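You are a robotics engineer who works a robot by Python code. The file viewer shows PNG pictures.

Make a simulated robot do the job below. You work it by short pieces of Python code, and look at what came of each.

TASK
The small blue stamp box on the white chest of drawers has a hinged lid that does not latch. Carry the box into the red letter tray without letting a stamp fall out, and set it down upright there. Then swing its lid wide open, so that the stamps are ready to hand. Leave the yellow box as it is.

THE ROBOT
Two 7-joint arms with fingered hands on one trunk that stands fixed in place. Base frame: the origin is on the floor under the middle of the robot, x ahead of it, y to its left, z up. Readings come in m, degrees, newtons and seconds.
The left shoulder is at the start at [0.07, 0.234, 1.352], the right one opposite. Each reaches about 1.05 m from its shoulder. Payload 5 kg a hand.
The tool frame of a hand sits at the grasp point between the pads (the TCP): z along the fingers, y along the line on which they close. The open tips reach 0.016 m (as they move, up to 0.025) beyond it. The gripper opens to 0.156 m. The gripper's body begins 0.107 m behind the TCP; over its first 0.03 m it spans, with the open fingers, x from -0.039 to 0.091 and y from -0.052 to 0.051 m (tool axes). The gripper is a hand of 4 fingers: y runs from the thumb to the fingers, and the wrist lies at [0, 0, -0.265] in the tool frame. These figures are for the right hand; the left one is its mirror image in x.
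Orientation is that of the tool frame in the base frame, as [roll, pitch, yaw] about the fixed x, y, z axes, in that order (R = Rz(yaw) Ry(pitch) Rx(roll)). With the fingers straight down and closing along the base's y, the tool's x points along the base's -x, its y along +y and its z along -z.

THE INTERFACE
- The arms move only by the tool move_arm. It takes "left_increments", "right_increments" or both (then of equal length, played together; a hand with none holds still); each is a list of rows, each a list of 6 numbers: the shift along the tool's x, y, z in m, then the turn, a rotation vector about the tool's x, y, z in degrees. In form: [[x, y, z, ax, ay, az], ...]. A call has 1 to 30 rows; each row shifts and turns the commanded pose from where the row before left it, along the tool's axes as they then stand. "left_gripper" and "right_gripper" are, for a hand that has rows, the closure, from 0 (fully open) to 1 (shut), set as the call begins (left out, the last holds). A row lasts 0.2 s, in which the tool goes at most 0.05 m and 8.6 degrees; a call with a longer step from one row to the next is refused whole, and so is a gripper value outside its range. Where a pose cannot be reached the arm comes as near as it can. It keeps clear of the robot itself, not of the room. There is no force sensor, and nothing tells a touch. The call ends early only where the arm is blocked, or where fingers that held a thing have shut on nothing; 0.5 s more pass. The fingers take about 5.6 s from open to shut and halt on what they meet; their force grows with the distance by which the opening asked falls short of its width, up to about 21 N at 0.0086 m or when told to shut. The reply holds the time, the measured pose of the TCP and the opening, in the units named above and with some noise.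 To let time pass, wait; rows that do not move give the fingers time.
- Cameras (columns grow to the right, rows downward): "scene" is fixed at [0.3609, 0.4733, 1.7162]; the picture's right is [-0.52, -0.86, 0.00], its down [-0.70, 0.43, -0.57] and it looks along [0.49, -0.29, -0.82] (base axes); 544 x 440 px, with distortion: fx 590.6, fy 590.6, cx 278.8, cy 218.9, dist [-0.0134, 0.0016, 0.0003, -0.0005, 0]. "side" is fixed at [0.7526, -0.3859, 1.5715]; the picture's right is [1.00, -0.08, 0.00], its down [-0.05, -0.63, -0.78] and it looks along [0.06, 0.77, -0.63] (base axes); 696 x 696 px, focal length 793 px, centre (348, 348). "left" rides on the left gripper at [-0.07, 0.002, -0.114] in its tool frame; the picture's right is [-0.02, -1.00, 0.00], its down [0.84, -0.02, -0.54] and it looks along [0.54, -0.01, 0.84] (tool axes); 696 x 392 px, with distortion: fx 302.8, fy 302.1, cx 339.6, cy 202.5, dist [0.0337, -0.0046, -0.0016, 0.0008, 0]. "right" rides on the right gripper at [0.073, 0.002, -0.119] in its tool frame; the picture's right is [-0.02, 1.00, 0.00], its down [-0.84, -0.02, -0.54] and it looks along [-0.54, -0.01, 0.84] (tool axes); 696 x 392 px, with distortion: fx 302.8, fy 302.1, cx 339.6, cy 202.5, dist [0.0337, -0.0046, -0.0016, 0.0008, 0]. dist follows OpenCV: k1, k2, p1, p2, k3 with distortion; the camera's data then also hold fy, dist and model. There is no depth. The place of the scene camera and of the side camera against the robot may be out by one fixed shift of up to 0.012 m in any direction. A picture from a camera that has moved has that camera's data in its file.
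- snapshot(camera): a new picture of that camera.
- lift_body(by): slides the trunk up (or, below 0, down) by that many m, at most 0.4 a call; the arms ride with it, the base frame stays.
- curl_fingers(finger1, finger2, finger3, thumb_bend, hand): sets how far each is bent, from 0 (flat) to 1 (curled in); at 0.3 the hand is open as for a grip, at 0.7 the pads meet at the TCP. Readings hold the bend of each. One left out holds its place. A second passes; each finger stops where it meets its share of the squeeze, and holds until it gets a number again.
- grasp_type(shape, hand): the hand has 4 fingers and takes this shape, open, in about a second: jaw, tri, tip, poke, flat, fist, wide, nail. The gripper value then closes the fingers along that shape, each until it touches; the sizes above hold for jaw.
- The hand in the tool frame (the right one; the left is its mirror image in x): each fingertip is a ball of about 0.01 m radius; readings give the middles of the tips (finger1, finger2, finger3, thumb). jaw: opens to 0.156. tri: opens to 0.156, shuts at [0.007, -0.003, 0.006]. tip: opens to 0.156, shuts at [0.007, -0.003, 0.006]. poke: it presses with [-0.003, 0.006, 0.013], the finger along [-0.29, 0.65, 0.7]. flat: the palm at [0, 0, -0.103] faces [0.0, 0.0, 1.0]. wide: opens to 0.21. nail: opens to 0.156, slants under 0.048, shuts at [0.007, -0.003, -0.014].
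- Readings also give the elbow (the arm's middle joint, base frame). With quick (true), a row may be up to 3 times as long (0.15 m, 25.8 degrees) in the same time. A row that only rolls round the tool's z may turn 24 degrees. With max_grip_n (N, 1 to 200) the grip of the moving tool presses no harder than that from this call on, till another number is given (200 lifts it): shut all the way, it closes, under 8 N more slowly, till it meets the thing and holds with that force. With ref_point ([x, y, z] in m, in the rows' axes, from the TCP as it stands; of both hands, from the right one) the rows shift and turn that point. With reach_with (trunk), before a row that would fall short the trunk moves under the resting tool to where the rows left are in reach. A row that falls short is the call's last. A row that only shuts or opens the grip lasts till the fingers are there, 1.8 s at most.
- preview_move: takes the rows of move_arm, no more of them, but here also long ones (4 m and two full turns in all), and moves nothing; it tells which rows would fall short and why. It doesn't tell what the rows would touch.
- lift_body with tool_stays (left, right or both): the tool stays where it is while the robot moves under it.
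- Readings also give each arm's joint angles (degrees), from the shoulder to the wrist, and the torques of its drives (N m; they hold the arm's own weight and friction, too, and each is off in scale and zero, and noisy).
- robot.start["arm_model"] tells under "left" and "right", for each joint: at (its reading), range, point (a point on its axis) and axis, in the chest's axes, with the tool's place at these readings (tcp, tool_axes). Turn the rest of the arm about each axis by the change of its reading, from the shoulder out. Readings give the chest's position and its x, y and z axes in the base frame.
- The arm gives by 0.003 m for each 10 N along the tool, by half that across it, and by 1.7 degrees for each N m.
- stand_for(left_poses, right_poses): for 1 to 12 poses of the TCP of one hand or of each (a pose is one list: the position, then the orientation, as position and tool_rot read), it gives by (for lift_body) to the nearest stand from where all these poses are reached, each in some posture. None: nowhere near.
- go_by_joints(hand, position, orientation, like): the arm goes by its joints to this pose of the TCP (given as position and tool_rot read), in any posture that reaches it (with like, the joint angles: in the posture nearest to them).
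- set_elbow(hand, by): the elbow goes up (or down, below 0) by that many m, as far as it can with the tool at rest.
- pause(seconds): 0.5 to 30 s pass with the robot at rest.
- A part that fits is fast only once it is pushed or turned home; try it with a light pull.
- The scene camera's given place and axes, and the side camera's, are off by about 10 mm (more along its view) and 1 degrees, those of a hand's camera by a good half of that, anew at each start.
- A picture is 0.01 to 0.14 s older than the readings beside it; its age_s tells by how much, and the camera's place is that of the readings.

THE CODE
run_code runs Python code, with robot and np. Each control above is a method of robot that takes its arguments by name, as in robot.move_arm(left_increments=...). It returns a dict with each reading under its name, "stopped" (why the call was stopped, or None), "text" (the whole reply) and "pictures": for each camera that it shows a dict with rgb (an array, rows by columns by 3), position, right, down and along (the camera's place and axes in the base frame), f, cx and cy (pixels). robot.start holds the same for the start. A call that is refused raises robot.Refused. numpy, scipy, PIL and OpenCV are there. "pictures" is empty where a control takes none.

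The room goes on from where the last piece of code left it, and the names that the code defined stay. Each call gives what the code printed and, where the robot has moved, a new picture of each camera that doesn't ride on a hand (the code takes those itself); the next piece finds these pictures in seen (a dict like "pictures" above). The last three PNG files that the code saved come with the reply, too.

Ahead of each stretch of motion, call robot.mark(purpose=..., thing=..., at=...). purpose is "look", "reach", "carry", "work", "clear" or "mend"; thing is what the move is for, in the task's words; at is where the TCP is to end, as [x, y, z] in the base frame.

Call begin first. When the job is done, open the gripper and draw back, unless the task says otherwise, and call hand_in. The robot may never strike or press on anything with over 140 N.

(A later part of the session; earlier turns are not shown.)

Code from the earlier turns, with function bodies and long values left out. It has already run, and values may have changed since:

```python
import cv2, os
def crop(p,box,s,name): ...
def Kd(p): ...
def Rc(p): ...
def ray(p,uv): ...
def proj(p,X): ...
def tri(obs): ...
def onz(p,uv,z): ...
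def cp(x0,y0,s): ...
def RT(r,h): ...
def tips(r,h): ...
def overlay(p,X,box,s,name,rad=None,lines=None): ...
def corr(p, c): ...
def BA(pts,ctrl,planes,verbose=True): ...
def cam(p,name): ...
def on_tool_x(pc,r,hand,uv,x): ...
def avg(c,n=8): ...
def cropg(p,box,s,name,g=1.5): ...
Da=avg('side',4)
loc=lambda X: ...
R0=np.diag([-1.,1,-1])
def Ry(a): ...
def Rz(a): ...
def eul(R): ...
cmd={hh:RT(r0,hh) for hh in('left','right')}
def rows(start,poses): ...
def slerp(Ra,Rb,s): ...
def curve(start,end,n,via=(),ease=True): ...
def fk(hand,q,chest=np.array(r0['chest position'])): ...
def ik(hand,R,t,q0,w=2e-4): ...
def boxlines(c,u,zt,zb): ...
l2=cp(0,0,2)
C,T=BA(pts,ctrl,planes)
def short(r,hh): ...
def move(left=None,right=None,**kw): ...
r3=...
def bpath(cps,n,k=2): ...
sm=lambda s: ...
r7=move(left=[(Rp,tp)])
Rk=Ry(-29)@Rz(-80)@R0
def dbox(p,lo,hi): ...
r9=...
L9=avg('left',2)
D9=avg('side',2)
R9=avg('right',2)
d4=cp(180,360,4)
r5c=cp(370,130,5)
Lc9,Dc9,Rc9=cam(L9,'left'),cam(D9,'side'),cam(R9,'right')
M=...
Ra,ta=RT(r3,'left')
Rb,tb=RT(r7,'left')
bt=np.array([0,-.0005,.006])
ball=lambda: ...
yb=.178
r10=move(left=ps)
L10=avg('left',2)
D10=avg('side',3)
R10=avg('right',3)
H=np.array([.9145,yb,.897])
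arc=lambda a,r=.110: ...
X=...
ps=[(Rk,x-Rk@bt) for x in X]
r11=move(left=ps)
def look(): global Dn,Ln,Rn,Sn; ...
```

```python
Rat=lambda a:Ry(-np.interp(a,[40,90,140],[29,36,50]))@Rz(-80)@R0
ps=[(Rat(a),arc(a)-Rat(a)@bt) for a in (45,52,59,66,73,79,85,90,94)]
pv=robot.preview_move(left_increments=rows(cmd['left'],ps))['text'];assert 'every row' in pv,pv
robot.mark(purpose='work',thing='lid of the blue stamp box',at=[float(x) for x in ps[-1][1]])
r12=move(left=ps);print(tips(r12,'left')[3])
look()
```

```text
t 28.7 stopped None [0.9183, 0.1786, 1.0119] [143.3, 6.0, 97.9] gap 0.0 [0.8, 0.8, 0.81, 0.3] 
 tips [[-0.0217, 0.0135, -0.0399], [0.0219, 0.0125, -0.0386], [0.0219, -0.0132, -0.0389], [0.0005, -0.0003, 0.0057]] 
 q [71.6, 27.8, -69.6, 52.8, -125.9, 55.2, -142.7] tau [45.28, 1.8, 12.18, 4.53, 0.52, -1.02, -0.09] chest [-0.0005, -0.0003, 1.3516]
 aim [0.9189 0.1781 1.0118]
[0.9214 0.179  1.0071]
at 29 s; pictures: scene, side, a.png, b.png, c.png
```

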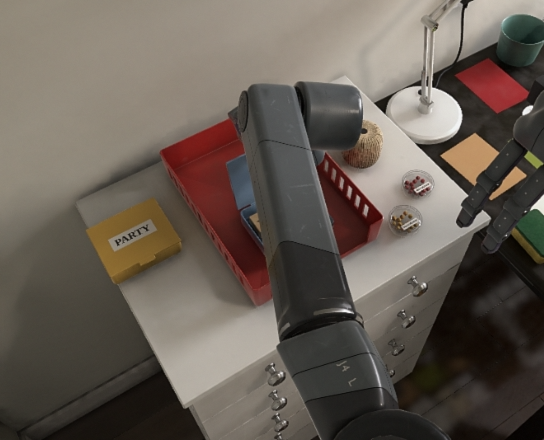

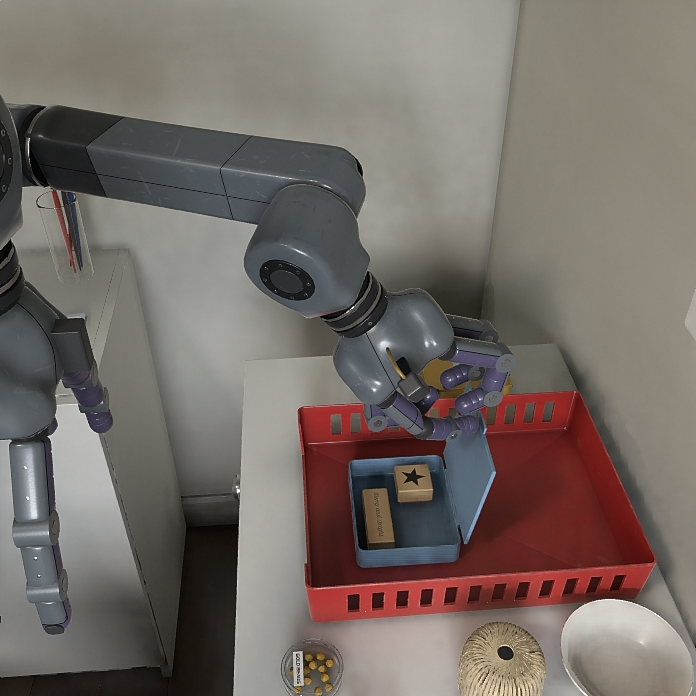

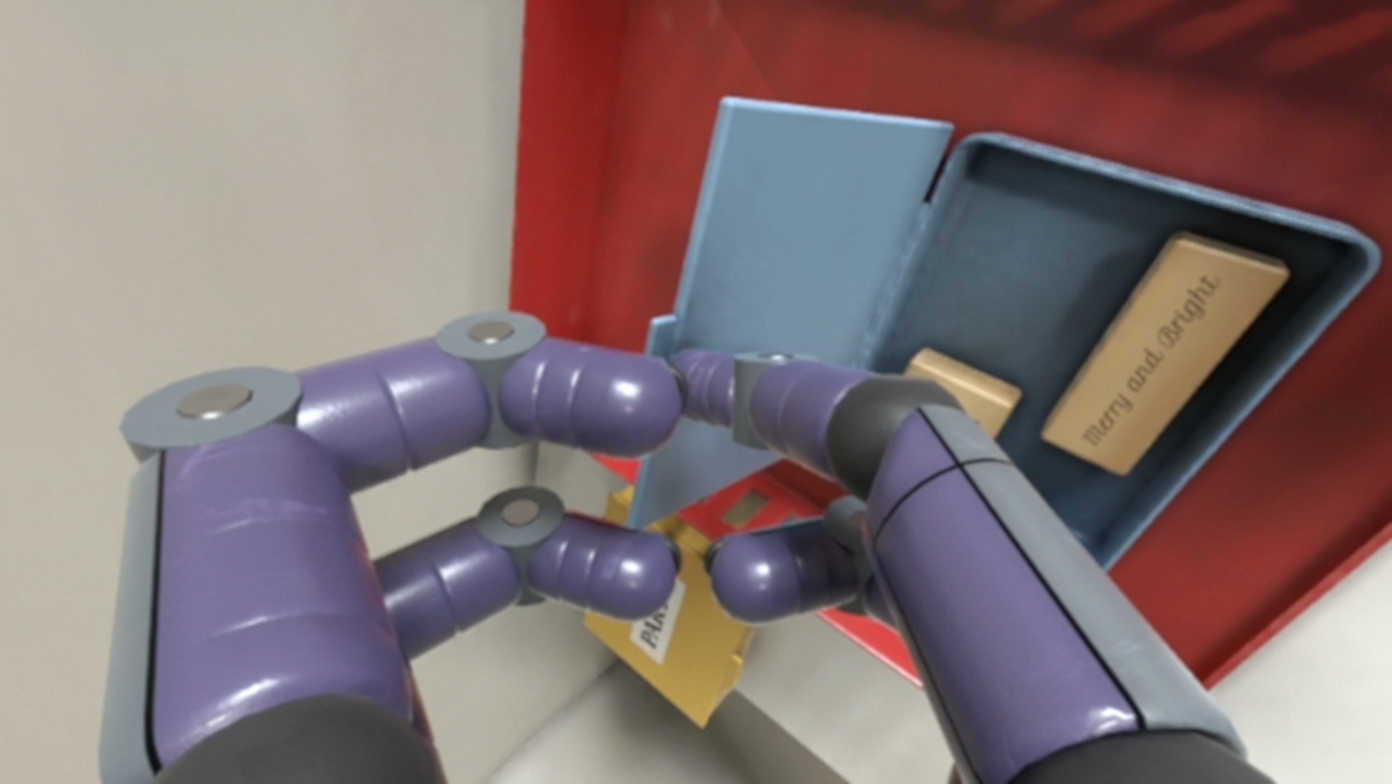

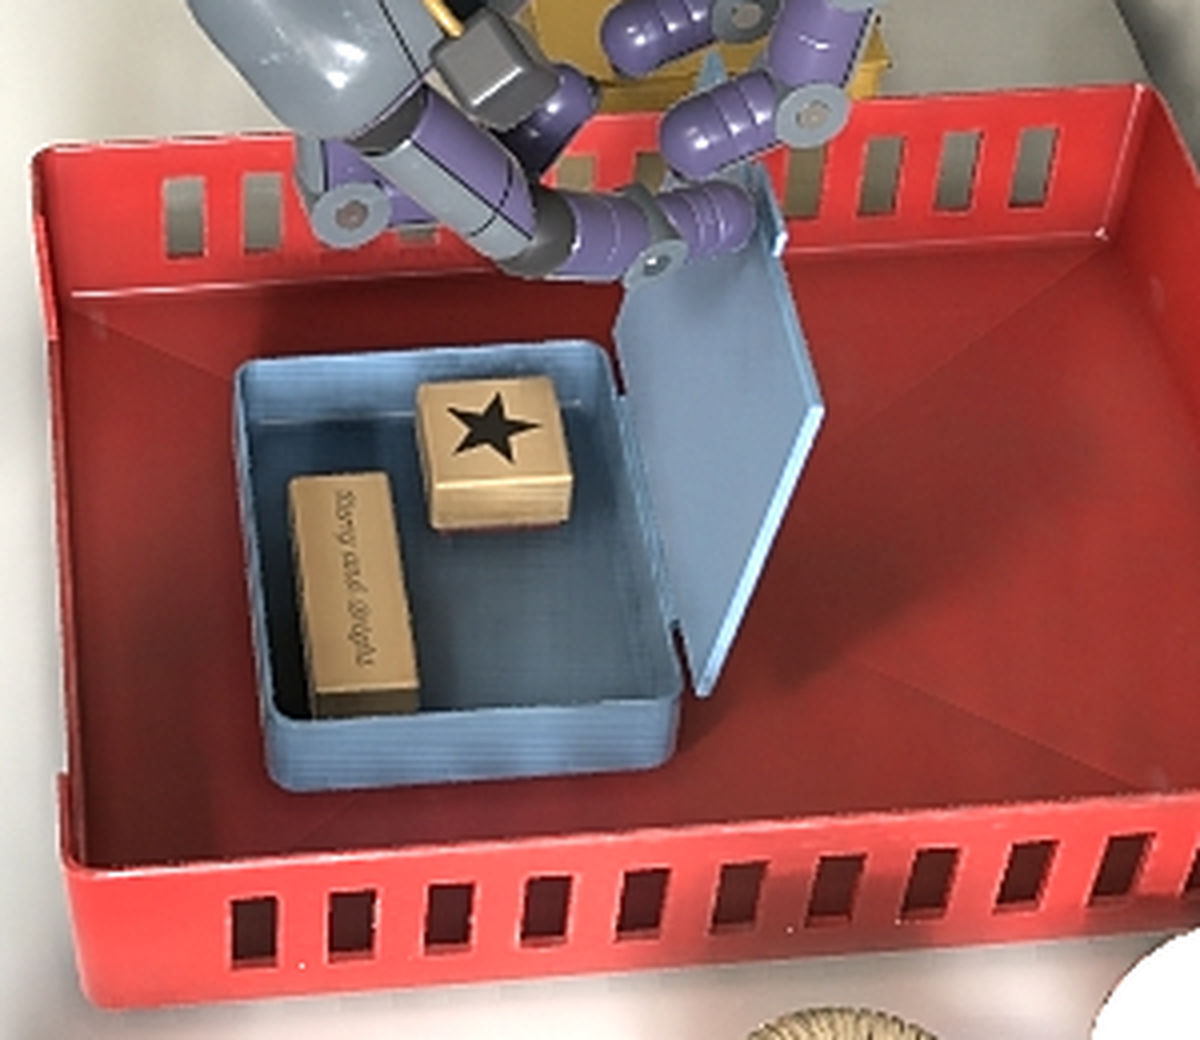

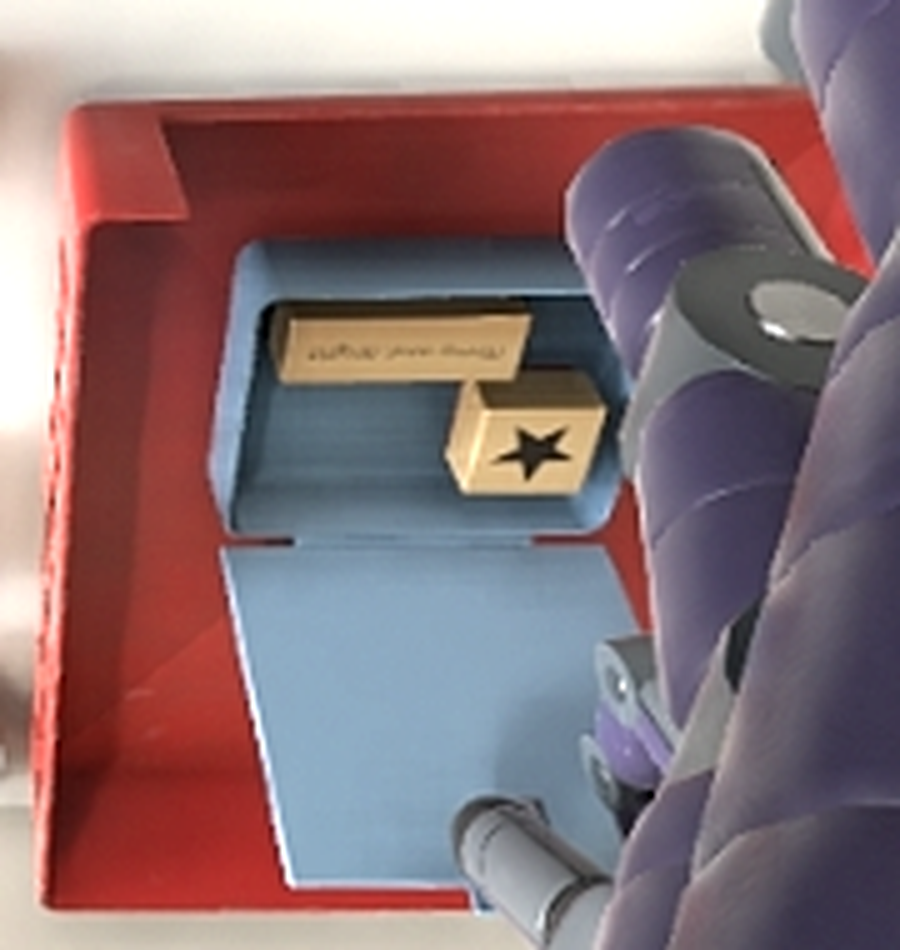

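```python
Dref=Dn
def boxshift(p):
    g=lambda q:q['rgb'][480:575,345:420,2].astype(np.float32)
    w=np.eye(2,3,dtype=np.float32)
    _,w=cv2.findTransformECC(g(Dref),g(p),w,cv2.MOTION_TRANSLATION,(3,60,1e-5),None,3);return w[:,2]
def lidangle(p):
    im=p['rgb'].astype(int);m=(im[...,2]>im[...,0]+18)&(im[...,1]>im[...,0]+10)
    m[:455]=0;m[600:]=0;m[:,:440]=0
    m=cv2.morphologyEx(m.astype(np.uint8),cv2.MORPH_OPEN,np.ones((3,3),np.uint8))
    xm=np.nonzero(m)[1].max()+1
    A=np.arange(90,175,.5);pc=cam(p,'side')
    U=proj(pc,np.array([[.9155-.112*np.cos(np.radians(a)),.112,.897+.112*np.sin(np.radians(a))] for a in A]))[:,0]
    return A[np.argmin(abs(U-xm))]
a0=lidangle(Dn);print('lid',a0)
robot.mark(purpose='work',thing='lid of the blue stamp box',at=[float(x) for x in arc(110)-Rat(110)@bt])
for a in (98,102,106,110,114,118):
    r13=move(left=[(Rat(a),arc(a)-Rat(a)@bt)])
    p=robot.snapshot(camera='side')['pictures']['side'];sh=boxshift(p);la=lidangle(p)
    print('>>',a,'lid',la,'box shift',sh)
    if r13['stopped'] or np.linalg.norm(sh)>.35 or la-a>a0-94+3: break
look()
```

```text
lid 101.0
t 29.2 stopped None [0.927, 0.1796, 1.0107] [142.3, 6.3, 97.9] gap 0.0 [0.8, 0.8, 0.81, 0.3] 
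 tips [[-0.0217, 0.0135, -0.0399], [0.0219, 0.0125, -0.0386], [0.0219, -0.0132, -0.0389], [0.0005, -0.0003, 0.0057]] 
 q [71.5, 27.3, -69.6, 51.8, -126.3, 53.7, -142.8] tau [45.02, 1.6, 12.22, 4.35, 0.55, -1.1, 0.01] chest [-0.0003, -0.0004, 1.3516]
 aim [0.9265 0.1781 1.0109]
>> 98 lid 105.0 box shift [ 0.0171 -0.0001]
t 30.0 stopped None [0.9334, 0.1775, 1.011] [141.2, 6.6, 97.5] gap 0.0 [0.8, 0.8, 0.81, 0.3] 
 tips [[-0.0217, 0.0135, -0.0399], [0.0219, 0.0125, -0.0386], [0.0219, -0.0132, -0.0389], [0.0005, -0.0003, 0.0057]] 
 q [71.5, 26.4, -69.6, 50.1, -126.7, 52.0, -143.1] tau [45.7, 1.33, 11.58, 4.39, 0.52, -1.01, -0.09] chest [-0.0006, -0.0002, 1.3516]
 aim [0.9339 0.1781 1.0095]
>> 102 lid 109.5 box shift [0.023  0.0088]
t 30.7 stopped None [0.9419, 0.1788, 1.0079] [140.0, 6.4, 97.6] gap 0.0 [0.8, 0.8, 0.81, 0.3] 
 tips [[-0.0217, 0.0135, -0.0399], [0.0226, 0.013, -0.0387], [0.0219, -0.0132, -0.0389], [0.0005, -0.0003, 0.0057]] 
 q [71.5, 25.4, -69.7, 48.3, -127.3, 50.4, -143.4] tau [45.45, 0.91, 12.01, 4.13, 0.57, -1.07, -0.16] chest [-0.0009, -0.0, 1.3516]
 aim [0.9413 0.1781 1.0076]
>> 106 lid 113.5 box shift [ 0.0303 -0.0238]
t 31.5 stopped None [0.9484, 0.1788, 1.0065] [138.9, 6.7, 97.4] gap 0.0 [0.8, 0.8, 0.81, 0.3] 
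 tips [[-0.0217, 0.0135, -0.0399], [0.0226, 0.013, -0.0387], [0.0219, -0.0132, -0.0389], [0.0005, -0.0003, 0.0057]] 
 q [71.4, 24.7, -69.6, 46.8, -127.7, 48.6, -143.7] tau [46.86, 0.18, 11.9, 4.21, 0.66, -1.17, -0.17] chest [-0.0008, -0.0002, 1.3516]
 aim [0.9485 0.1781 1.0052]
>> 110 lid 117.5 box shift [ 1.4256 -0.4117]
at 31 s; pictures: scene, side, a.png, b.png, c.png
```

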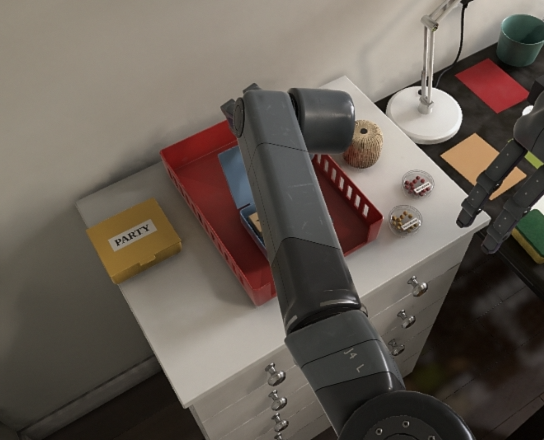

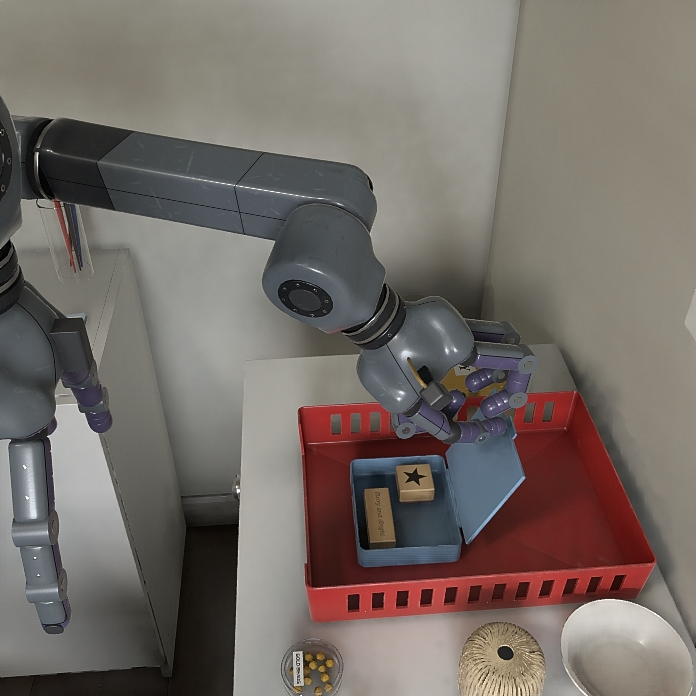

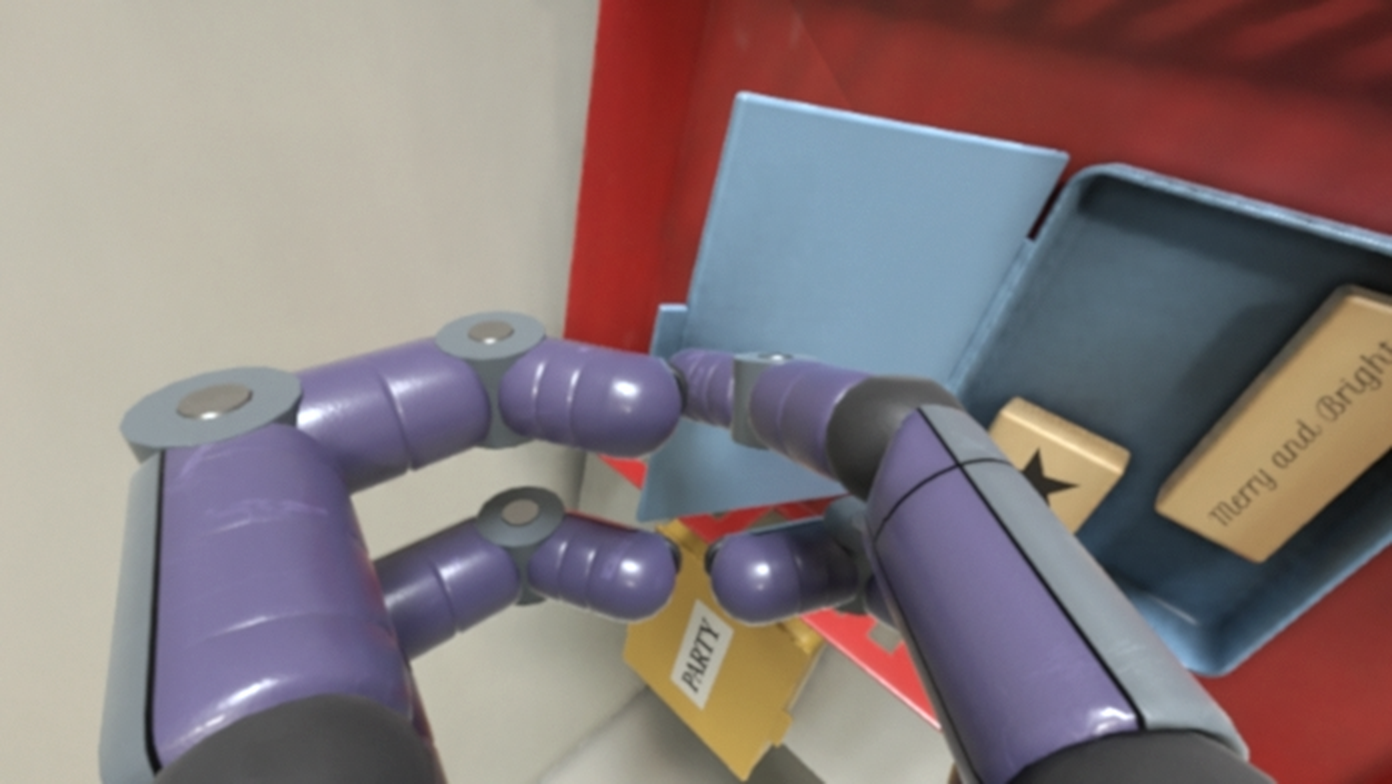

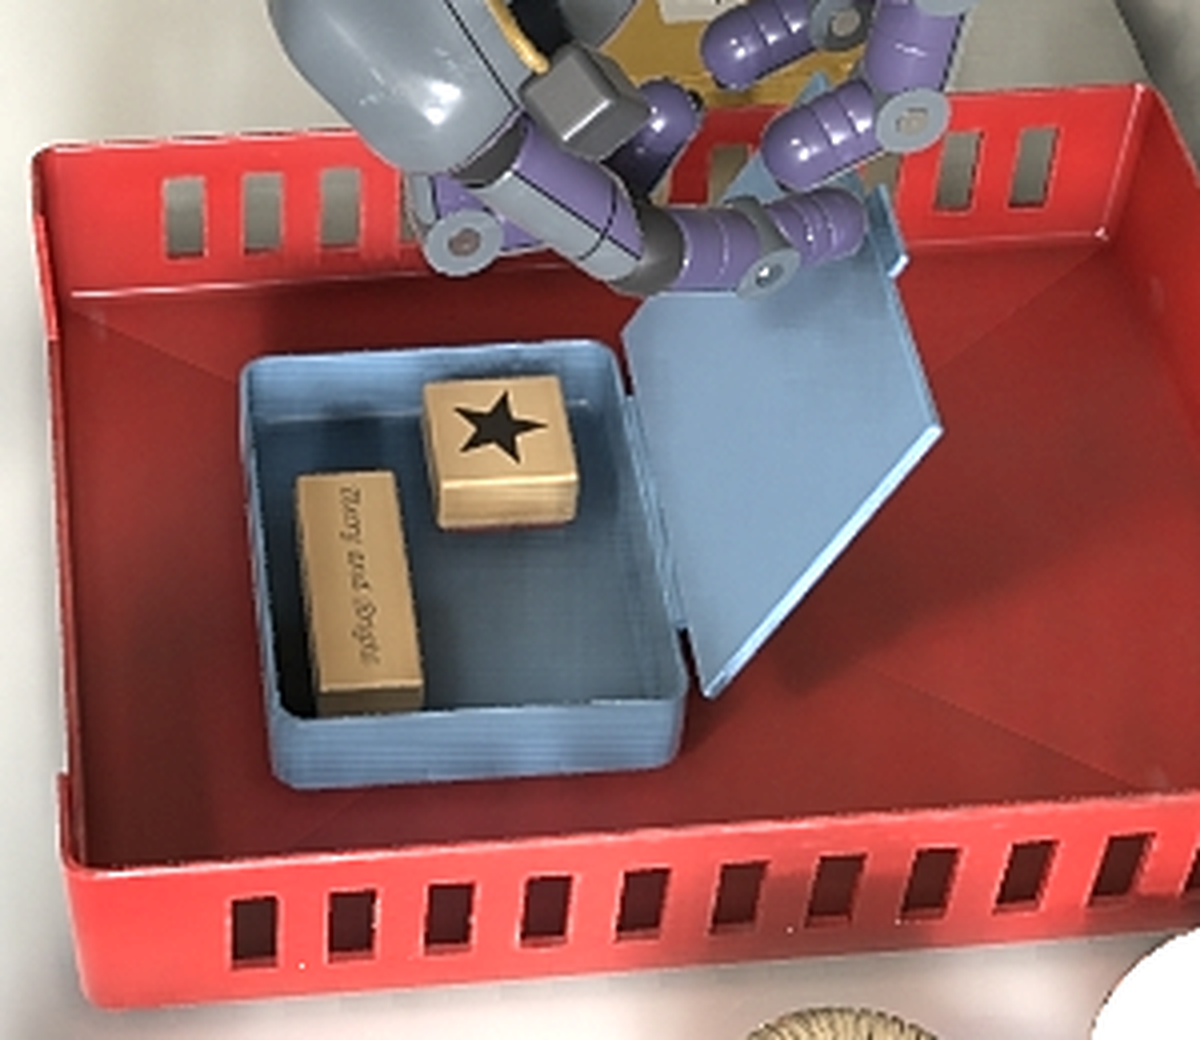

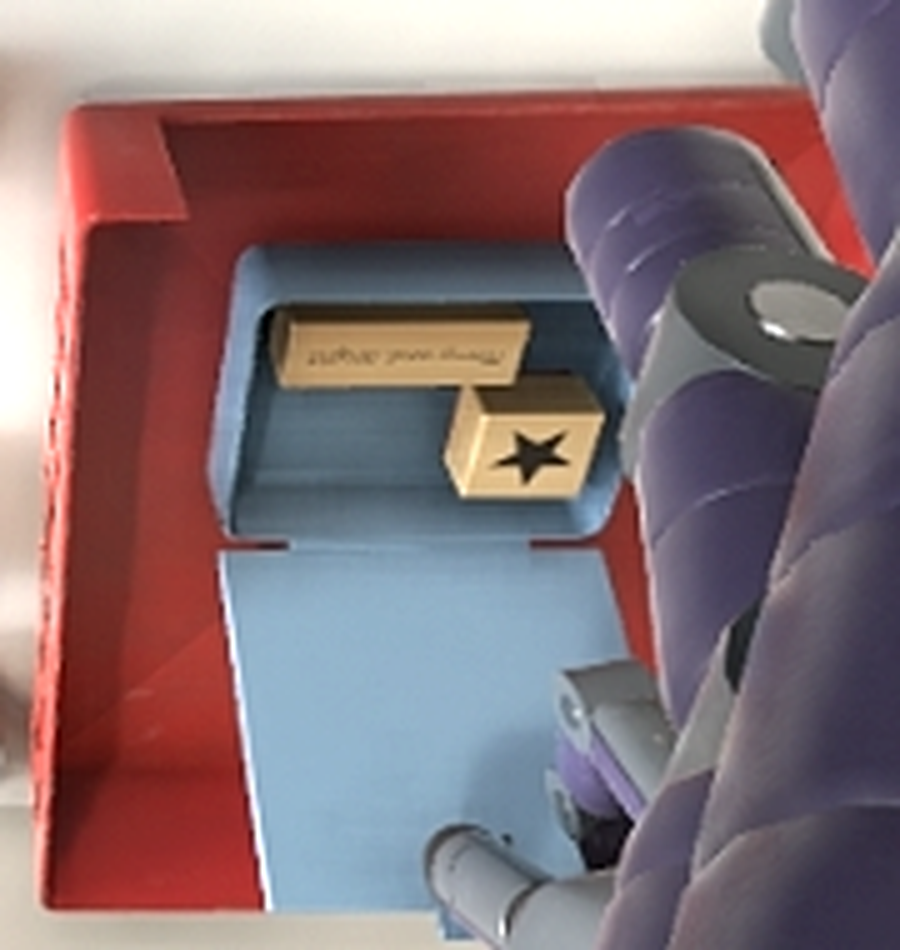

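```python
Rs,ts=cmd['left']
te=np.array([.68,.36,1.11]);Re=Ry(-25)@Rz(-55)@R0
X=bpath([ts,ts+[-.05,0,.016],ts+[-.13,.02,.05],te],14)
ps=[(slerp(Rs,Re,sm((ts[0]-.04-x[0])/(ts[0]-.04-te[0]))),x) for x in X]
pv=robot.preview_move(left_increments=rows(cmd['left'],ps))['text'];assert 'every row' in pv,pv
robot.mark(purpose='clear',thing='lid of the blue stamp box',at=[float(x) for x in te])
r14=move(left=ps)
r15=robot.grasp_type(shape='jaw',hand='left');short(r15,'left')
look()
print('lid',lidangle(Dn),'box shift',boxshift(Dn))
def shift(a,b,box):
    g=lambda q:q['rgb'][box[1]:box[3],box[0]:box[2]].astype(np.float32)@np.array([1,0,-1],np.float32)
    return cv2.findTransformECC(g(a),g(b),np.eye(2,3,dtype=np.float32),cv2.MOTION_TRANSLATION,(3,60,1e-5),None,3)[1][:,2]
print('yellow',shift(Da,Dn,(400,315,525,395)),'tray',shift(Da,Dn,(290,575,670,625)))
```

```text
t 34.8 stopped None [0.6801, 0.3593, 1.1111] [159.1, 14.1, 122.2] gap 0.0 [0.8, 0.8, 0.8, 0.3] 
 tips [[-0.0217, 0.0135, -0.0399], [0.0226, 0.013, -0.0387], [0.0219, -0.0132, -0.0389], [0.0005, -0.0003, 0.0057]] 
 q [67.5, 73.0, -62.5, 98.7, -105.7, 73.9, -120.4] tau [28.43, 6.5, 15.74, 1.43, 0.62, -0.5, -0.11] chest [-0.0005, -0.0002, 1.3516]
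 aim [0.68 0.36 1.11]
t 35.7 stopped None [0.6801, 0.3594, 1.1112] [159.1, 14.1, 122.3] gap 0.146 [0.31, 0.31, 0.31, 0.33] 
 tips [[-0.0228, 0.0854, 0.0073], [0.0213, 0.0859, 0.0077], [0.0223, -0.086, 0.0071], [-0.0196, -0.0855, 0.0067]] 
 q [67.5, 73.0, -62.5, 98.7, -105.7, 73.9, -120.4] tau [26.79, 7.51, 15.44, 1.7, 0.67, -0.64, -0.09] chest [-0.0007, -0.0001, 1.3516]
lid 117.5 box shift [ 1.6494 -0.5521]
yellow [-0.1542 -0.3856] tray [-0.0058  0.0392]
at 36 s; pictures: scene, side, a.png, b.png, c.png
```

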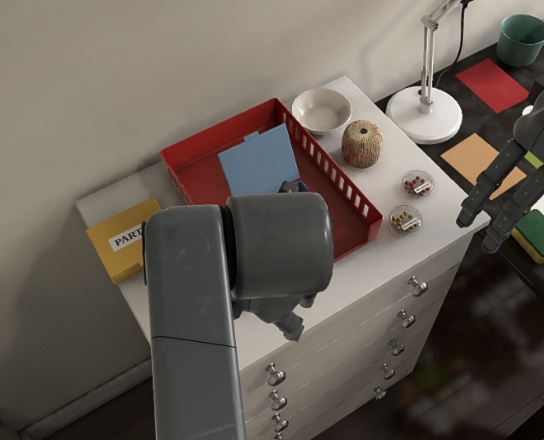

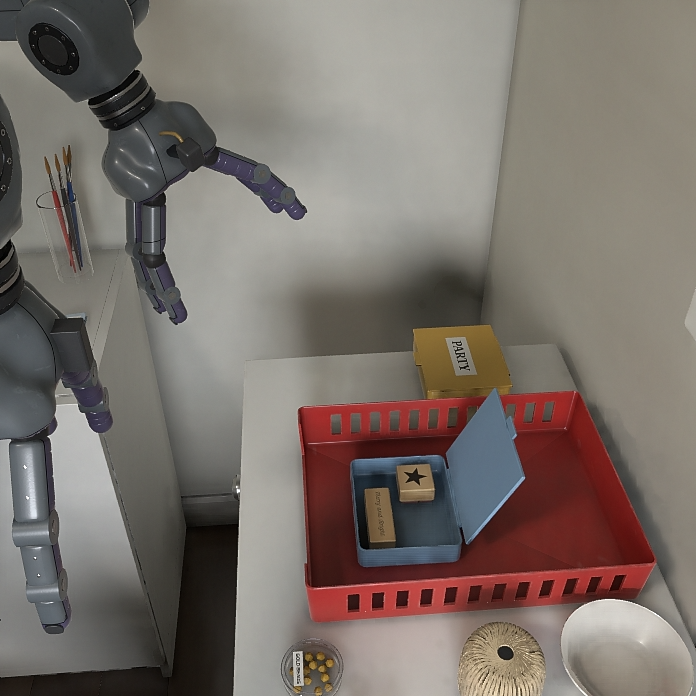

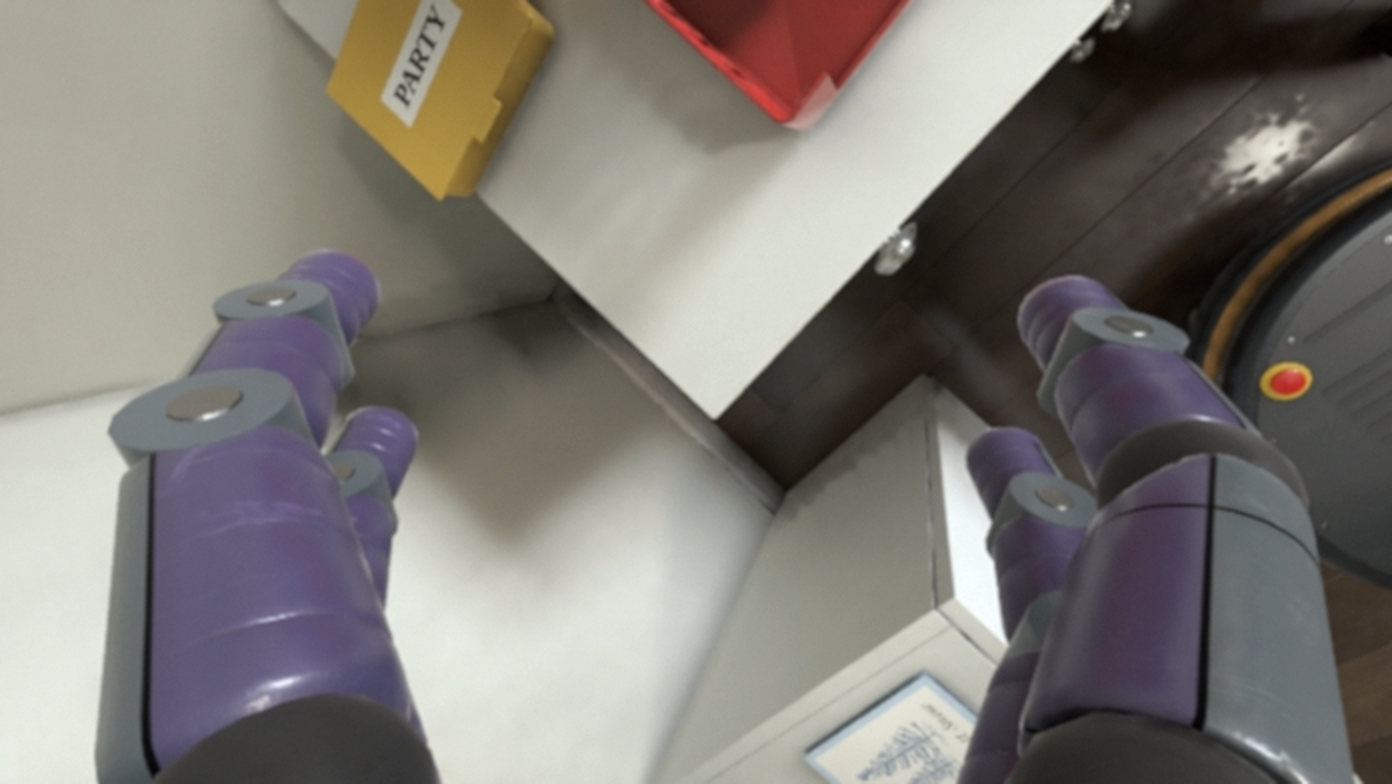

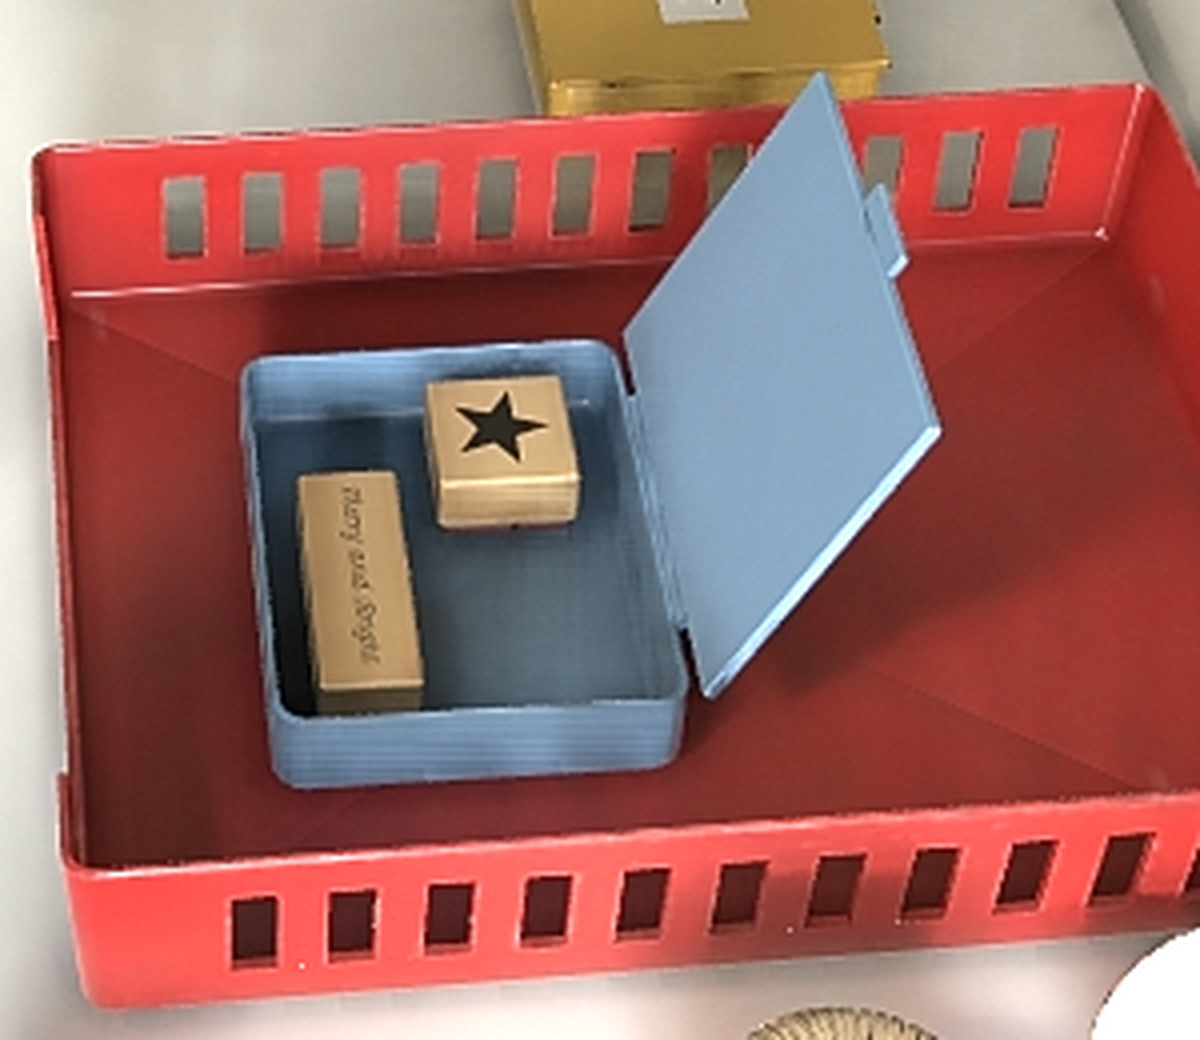

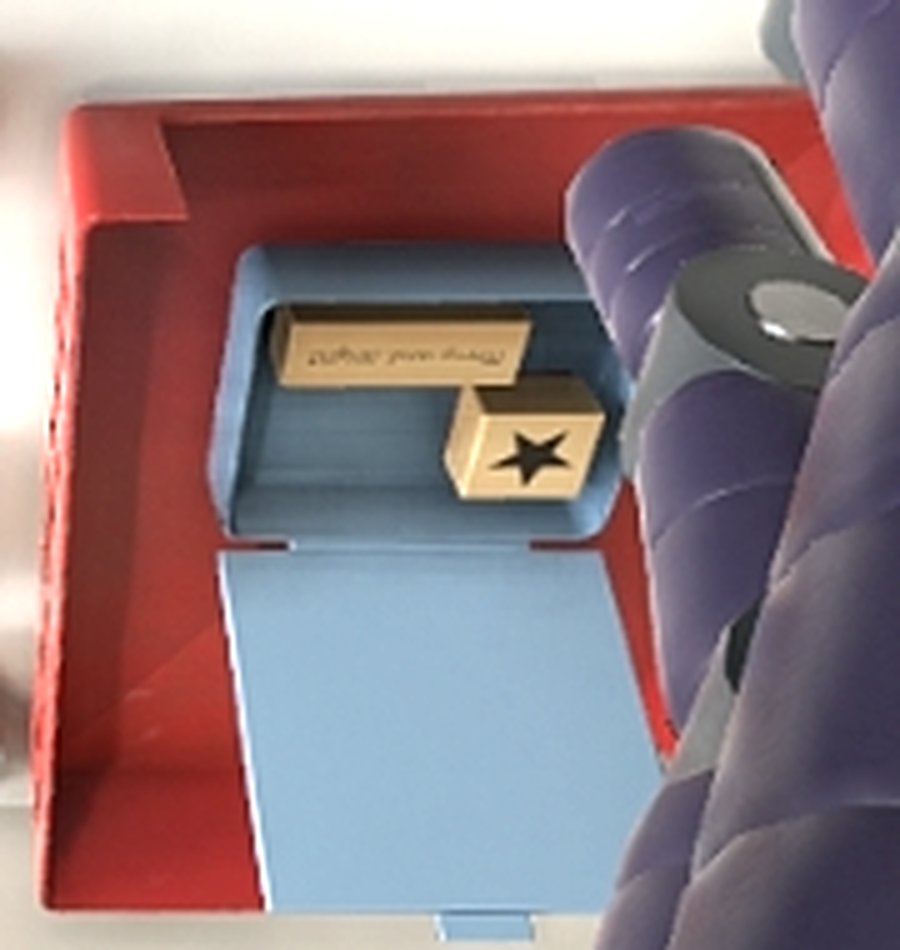

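Request:
hand_in()

```text
Handed in.
```

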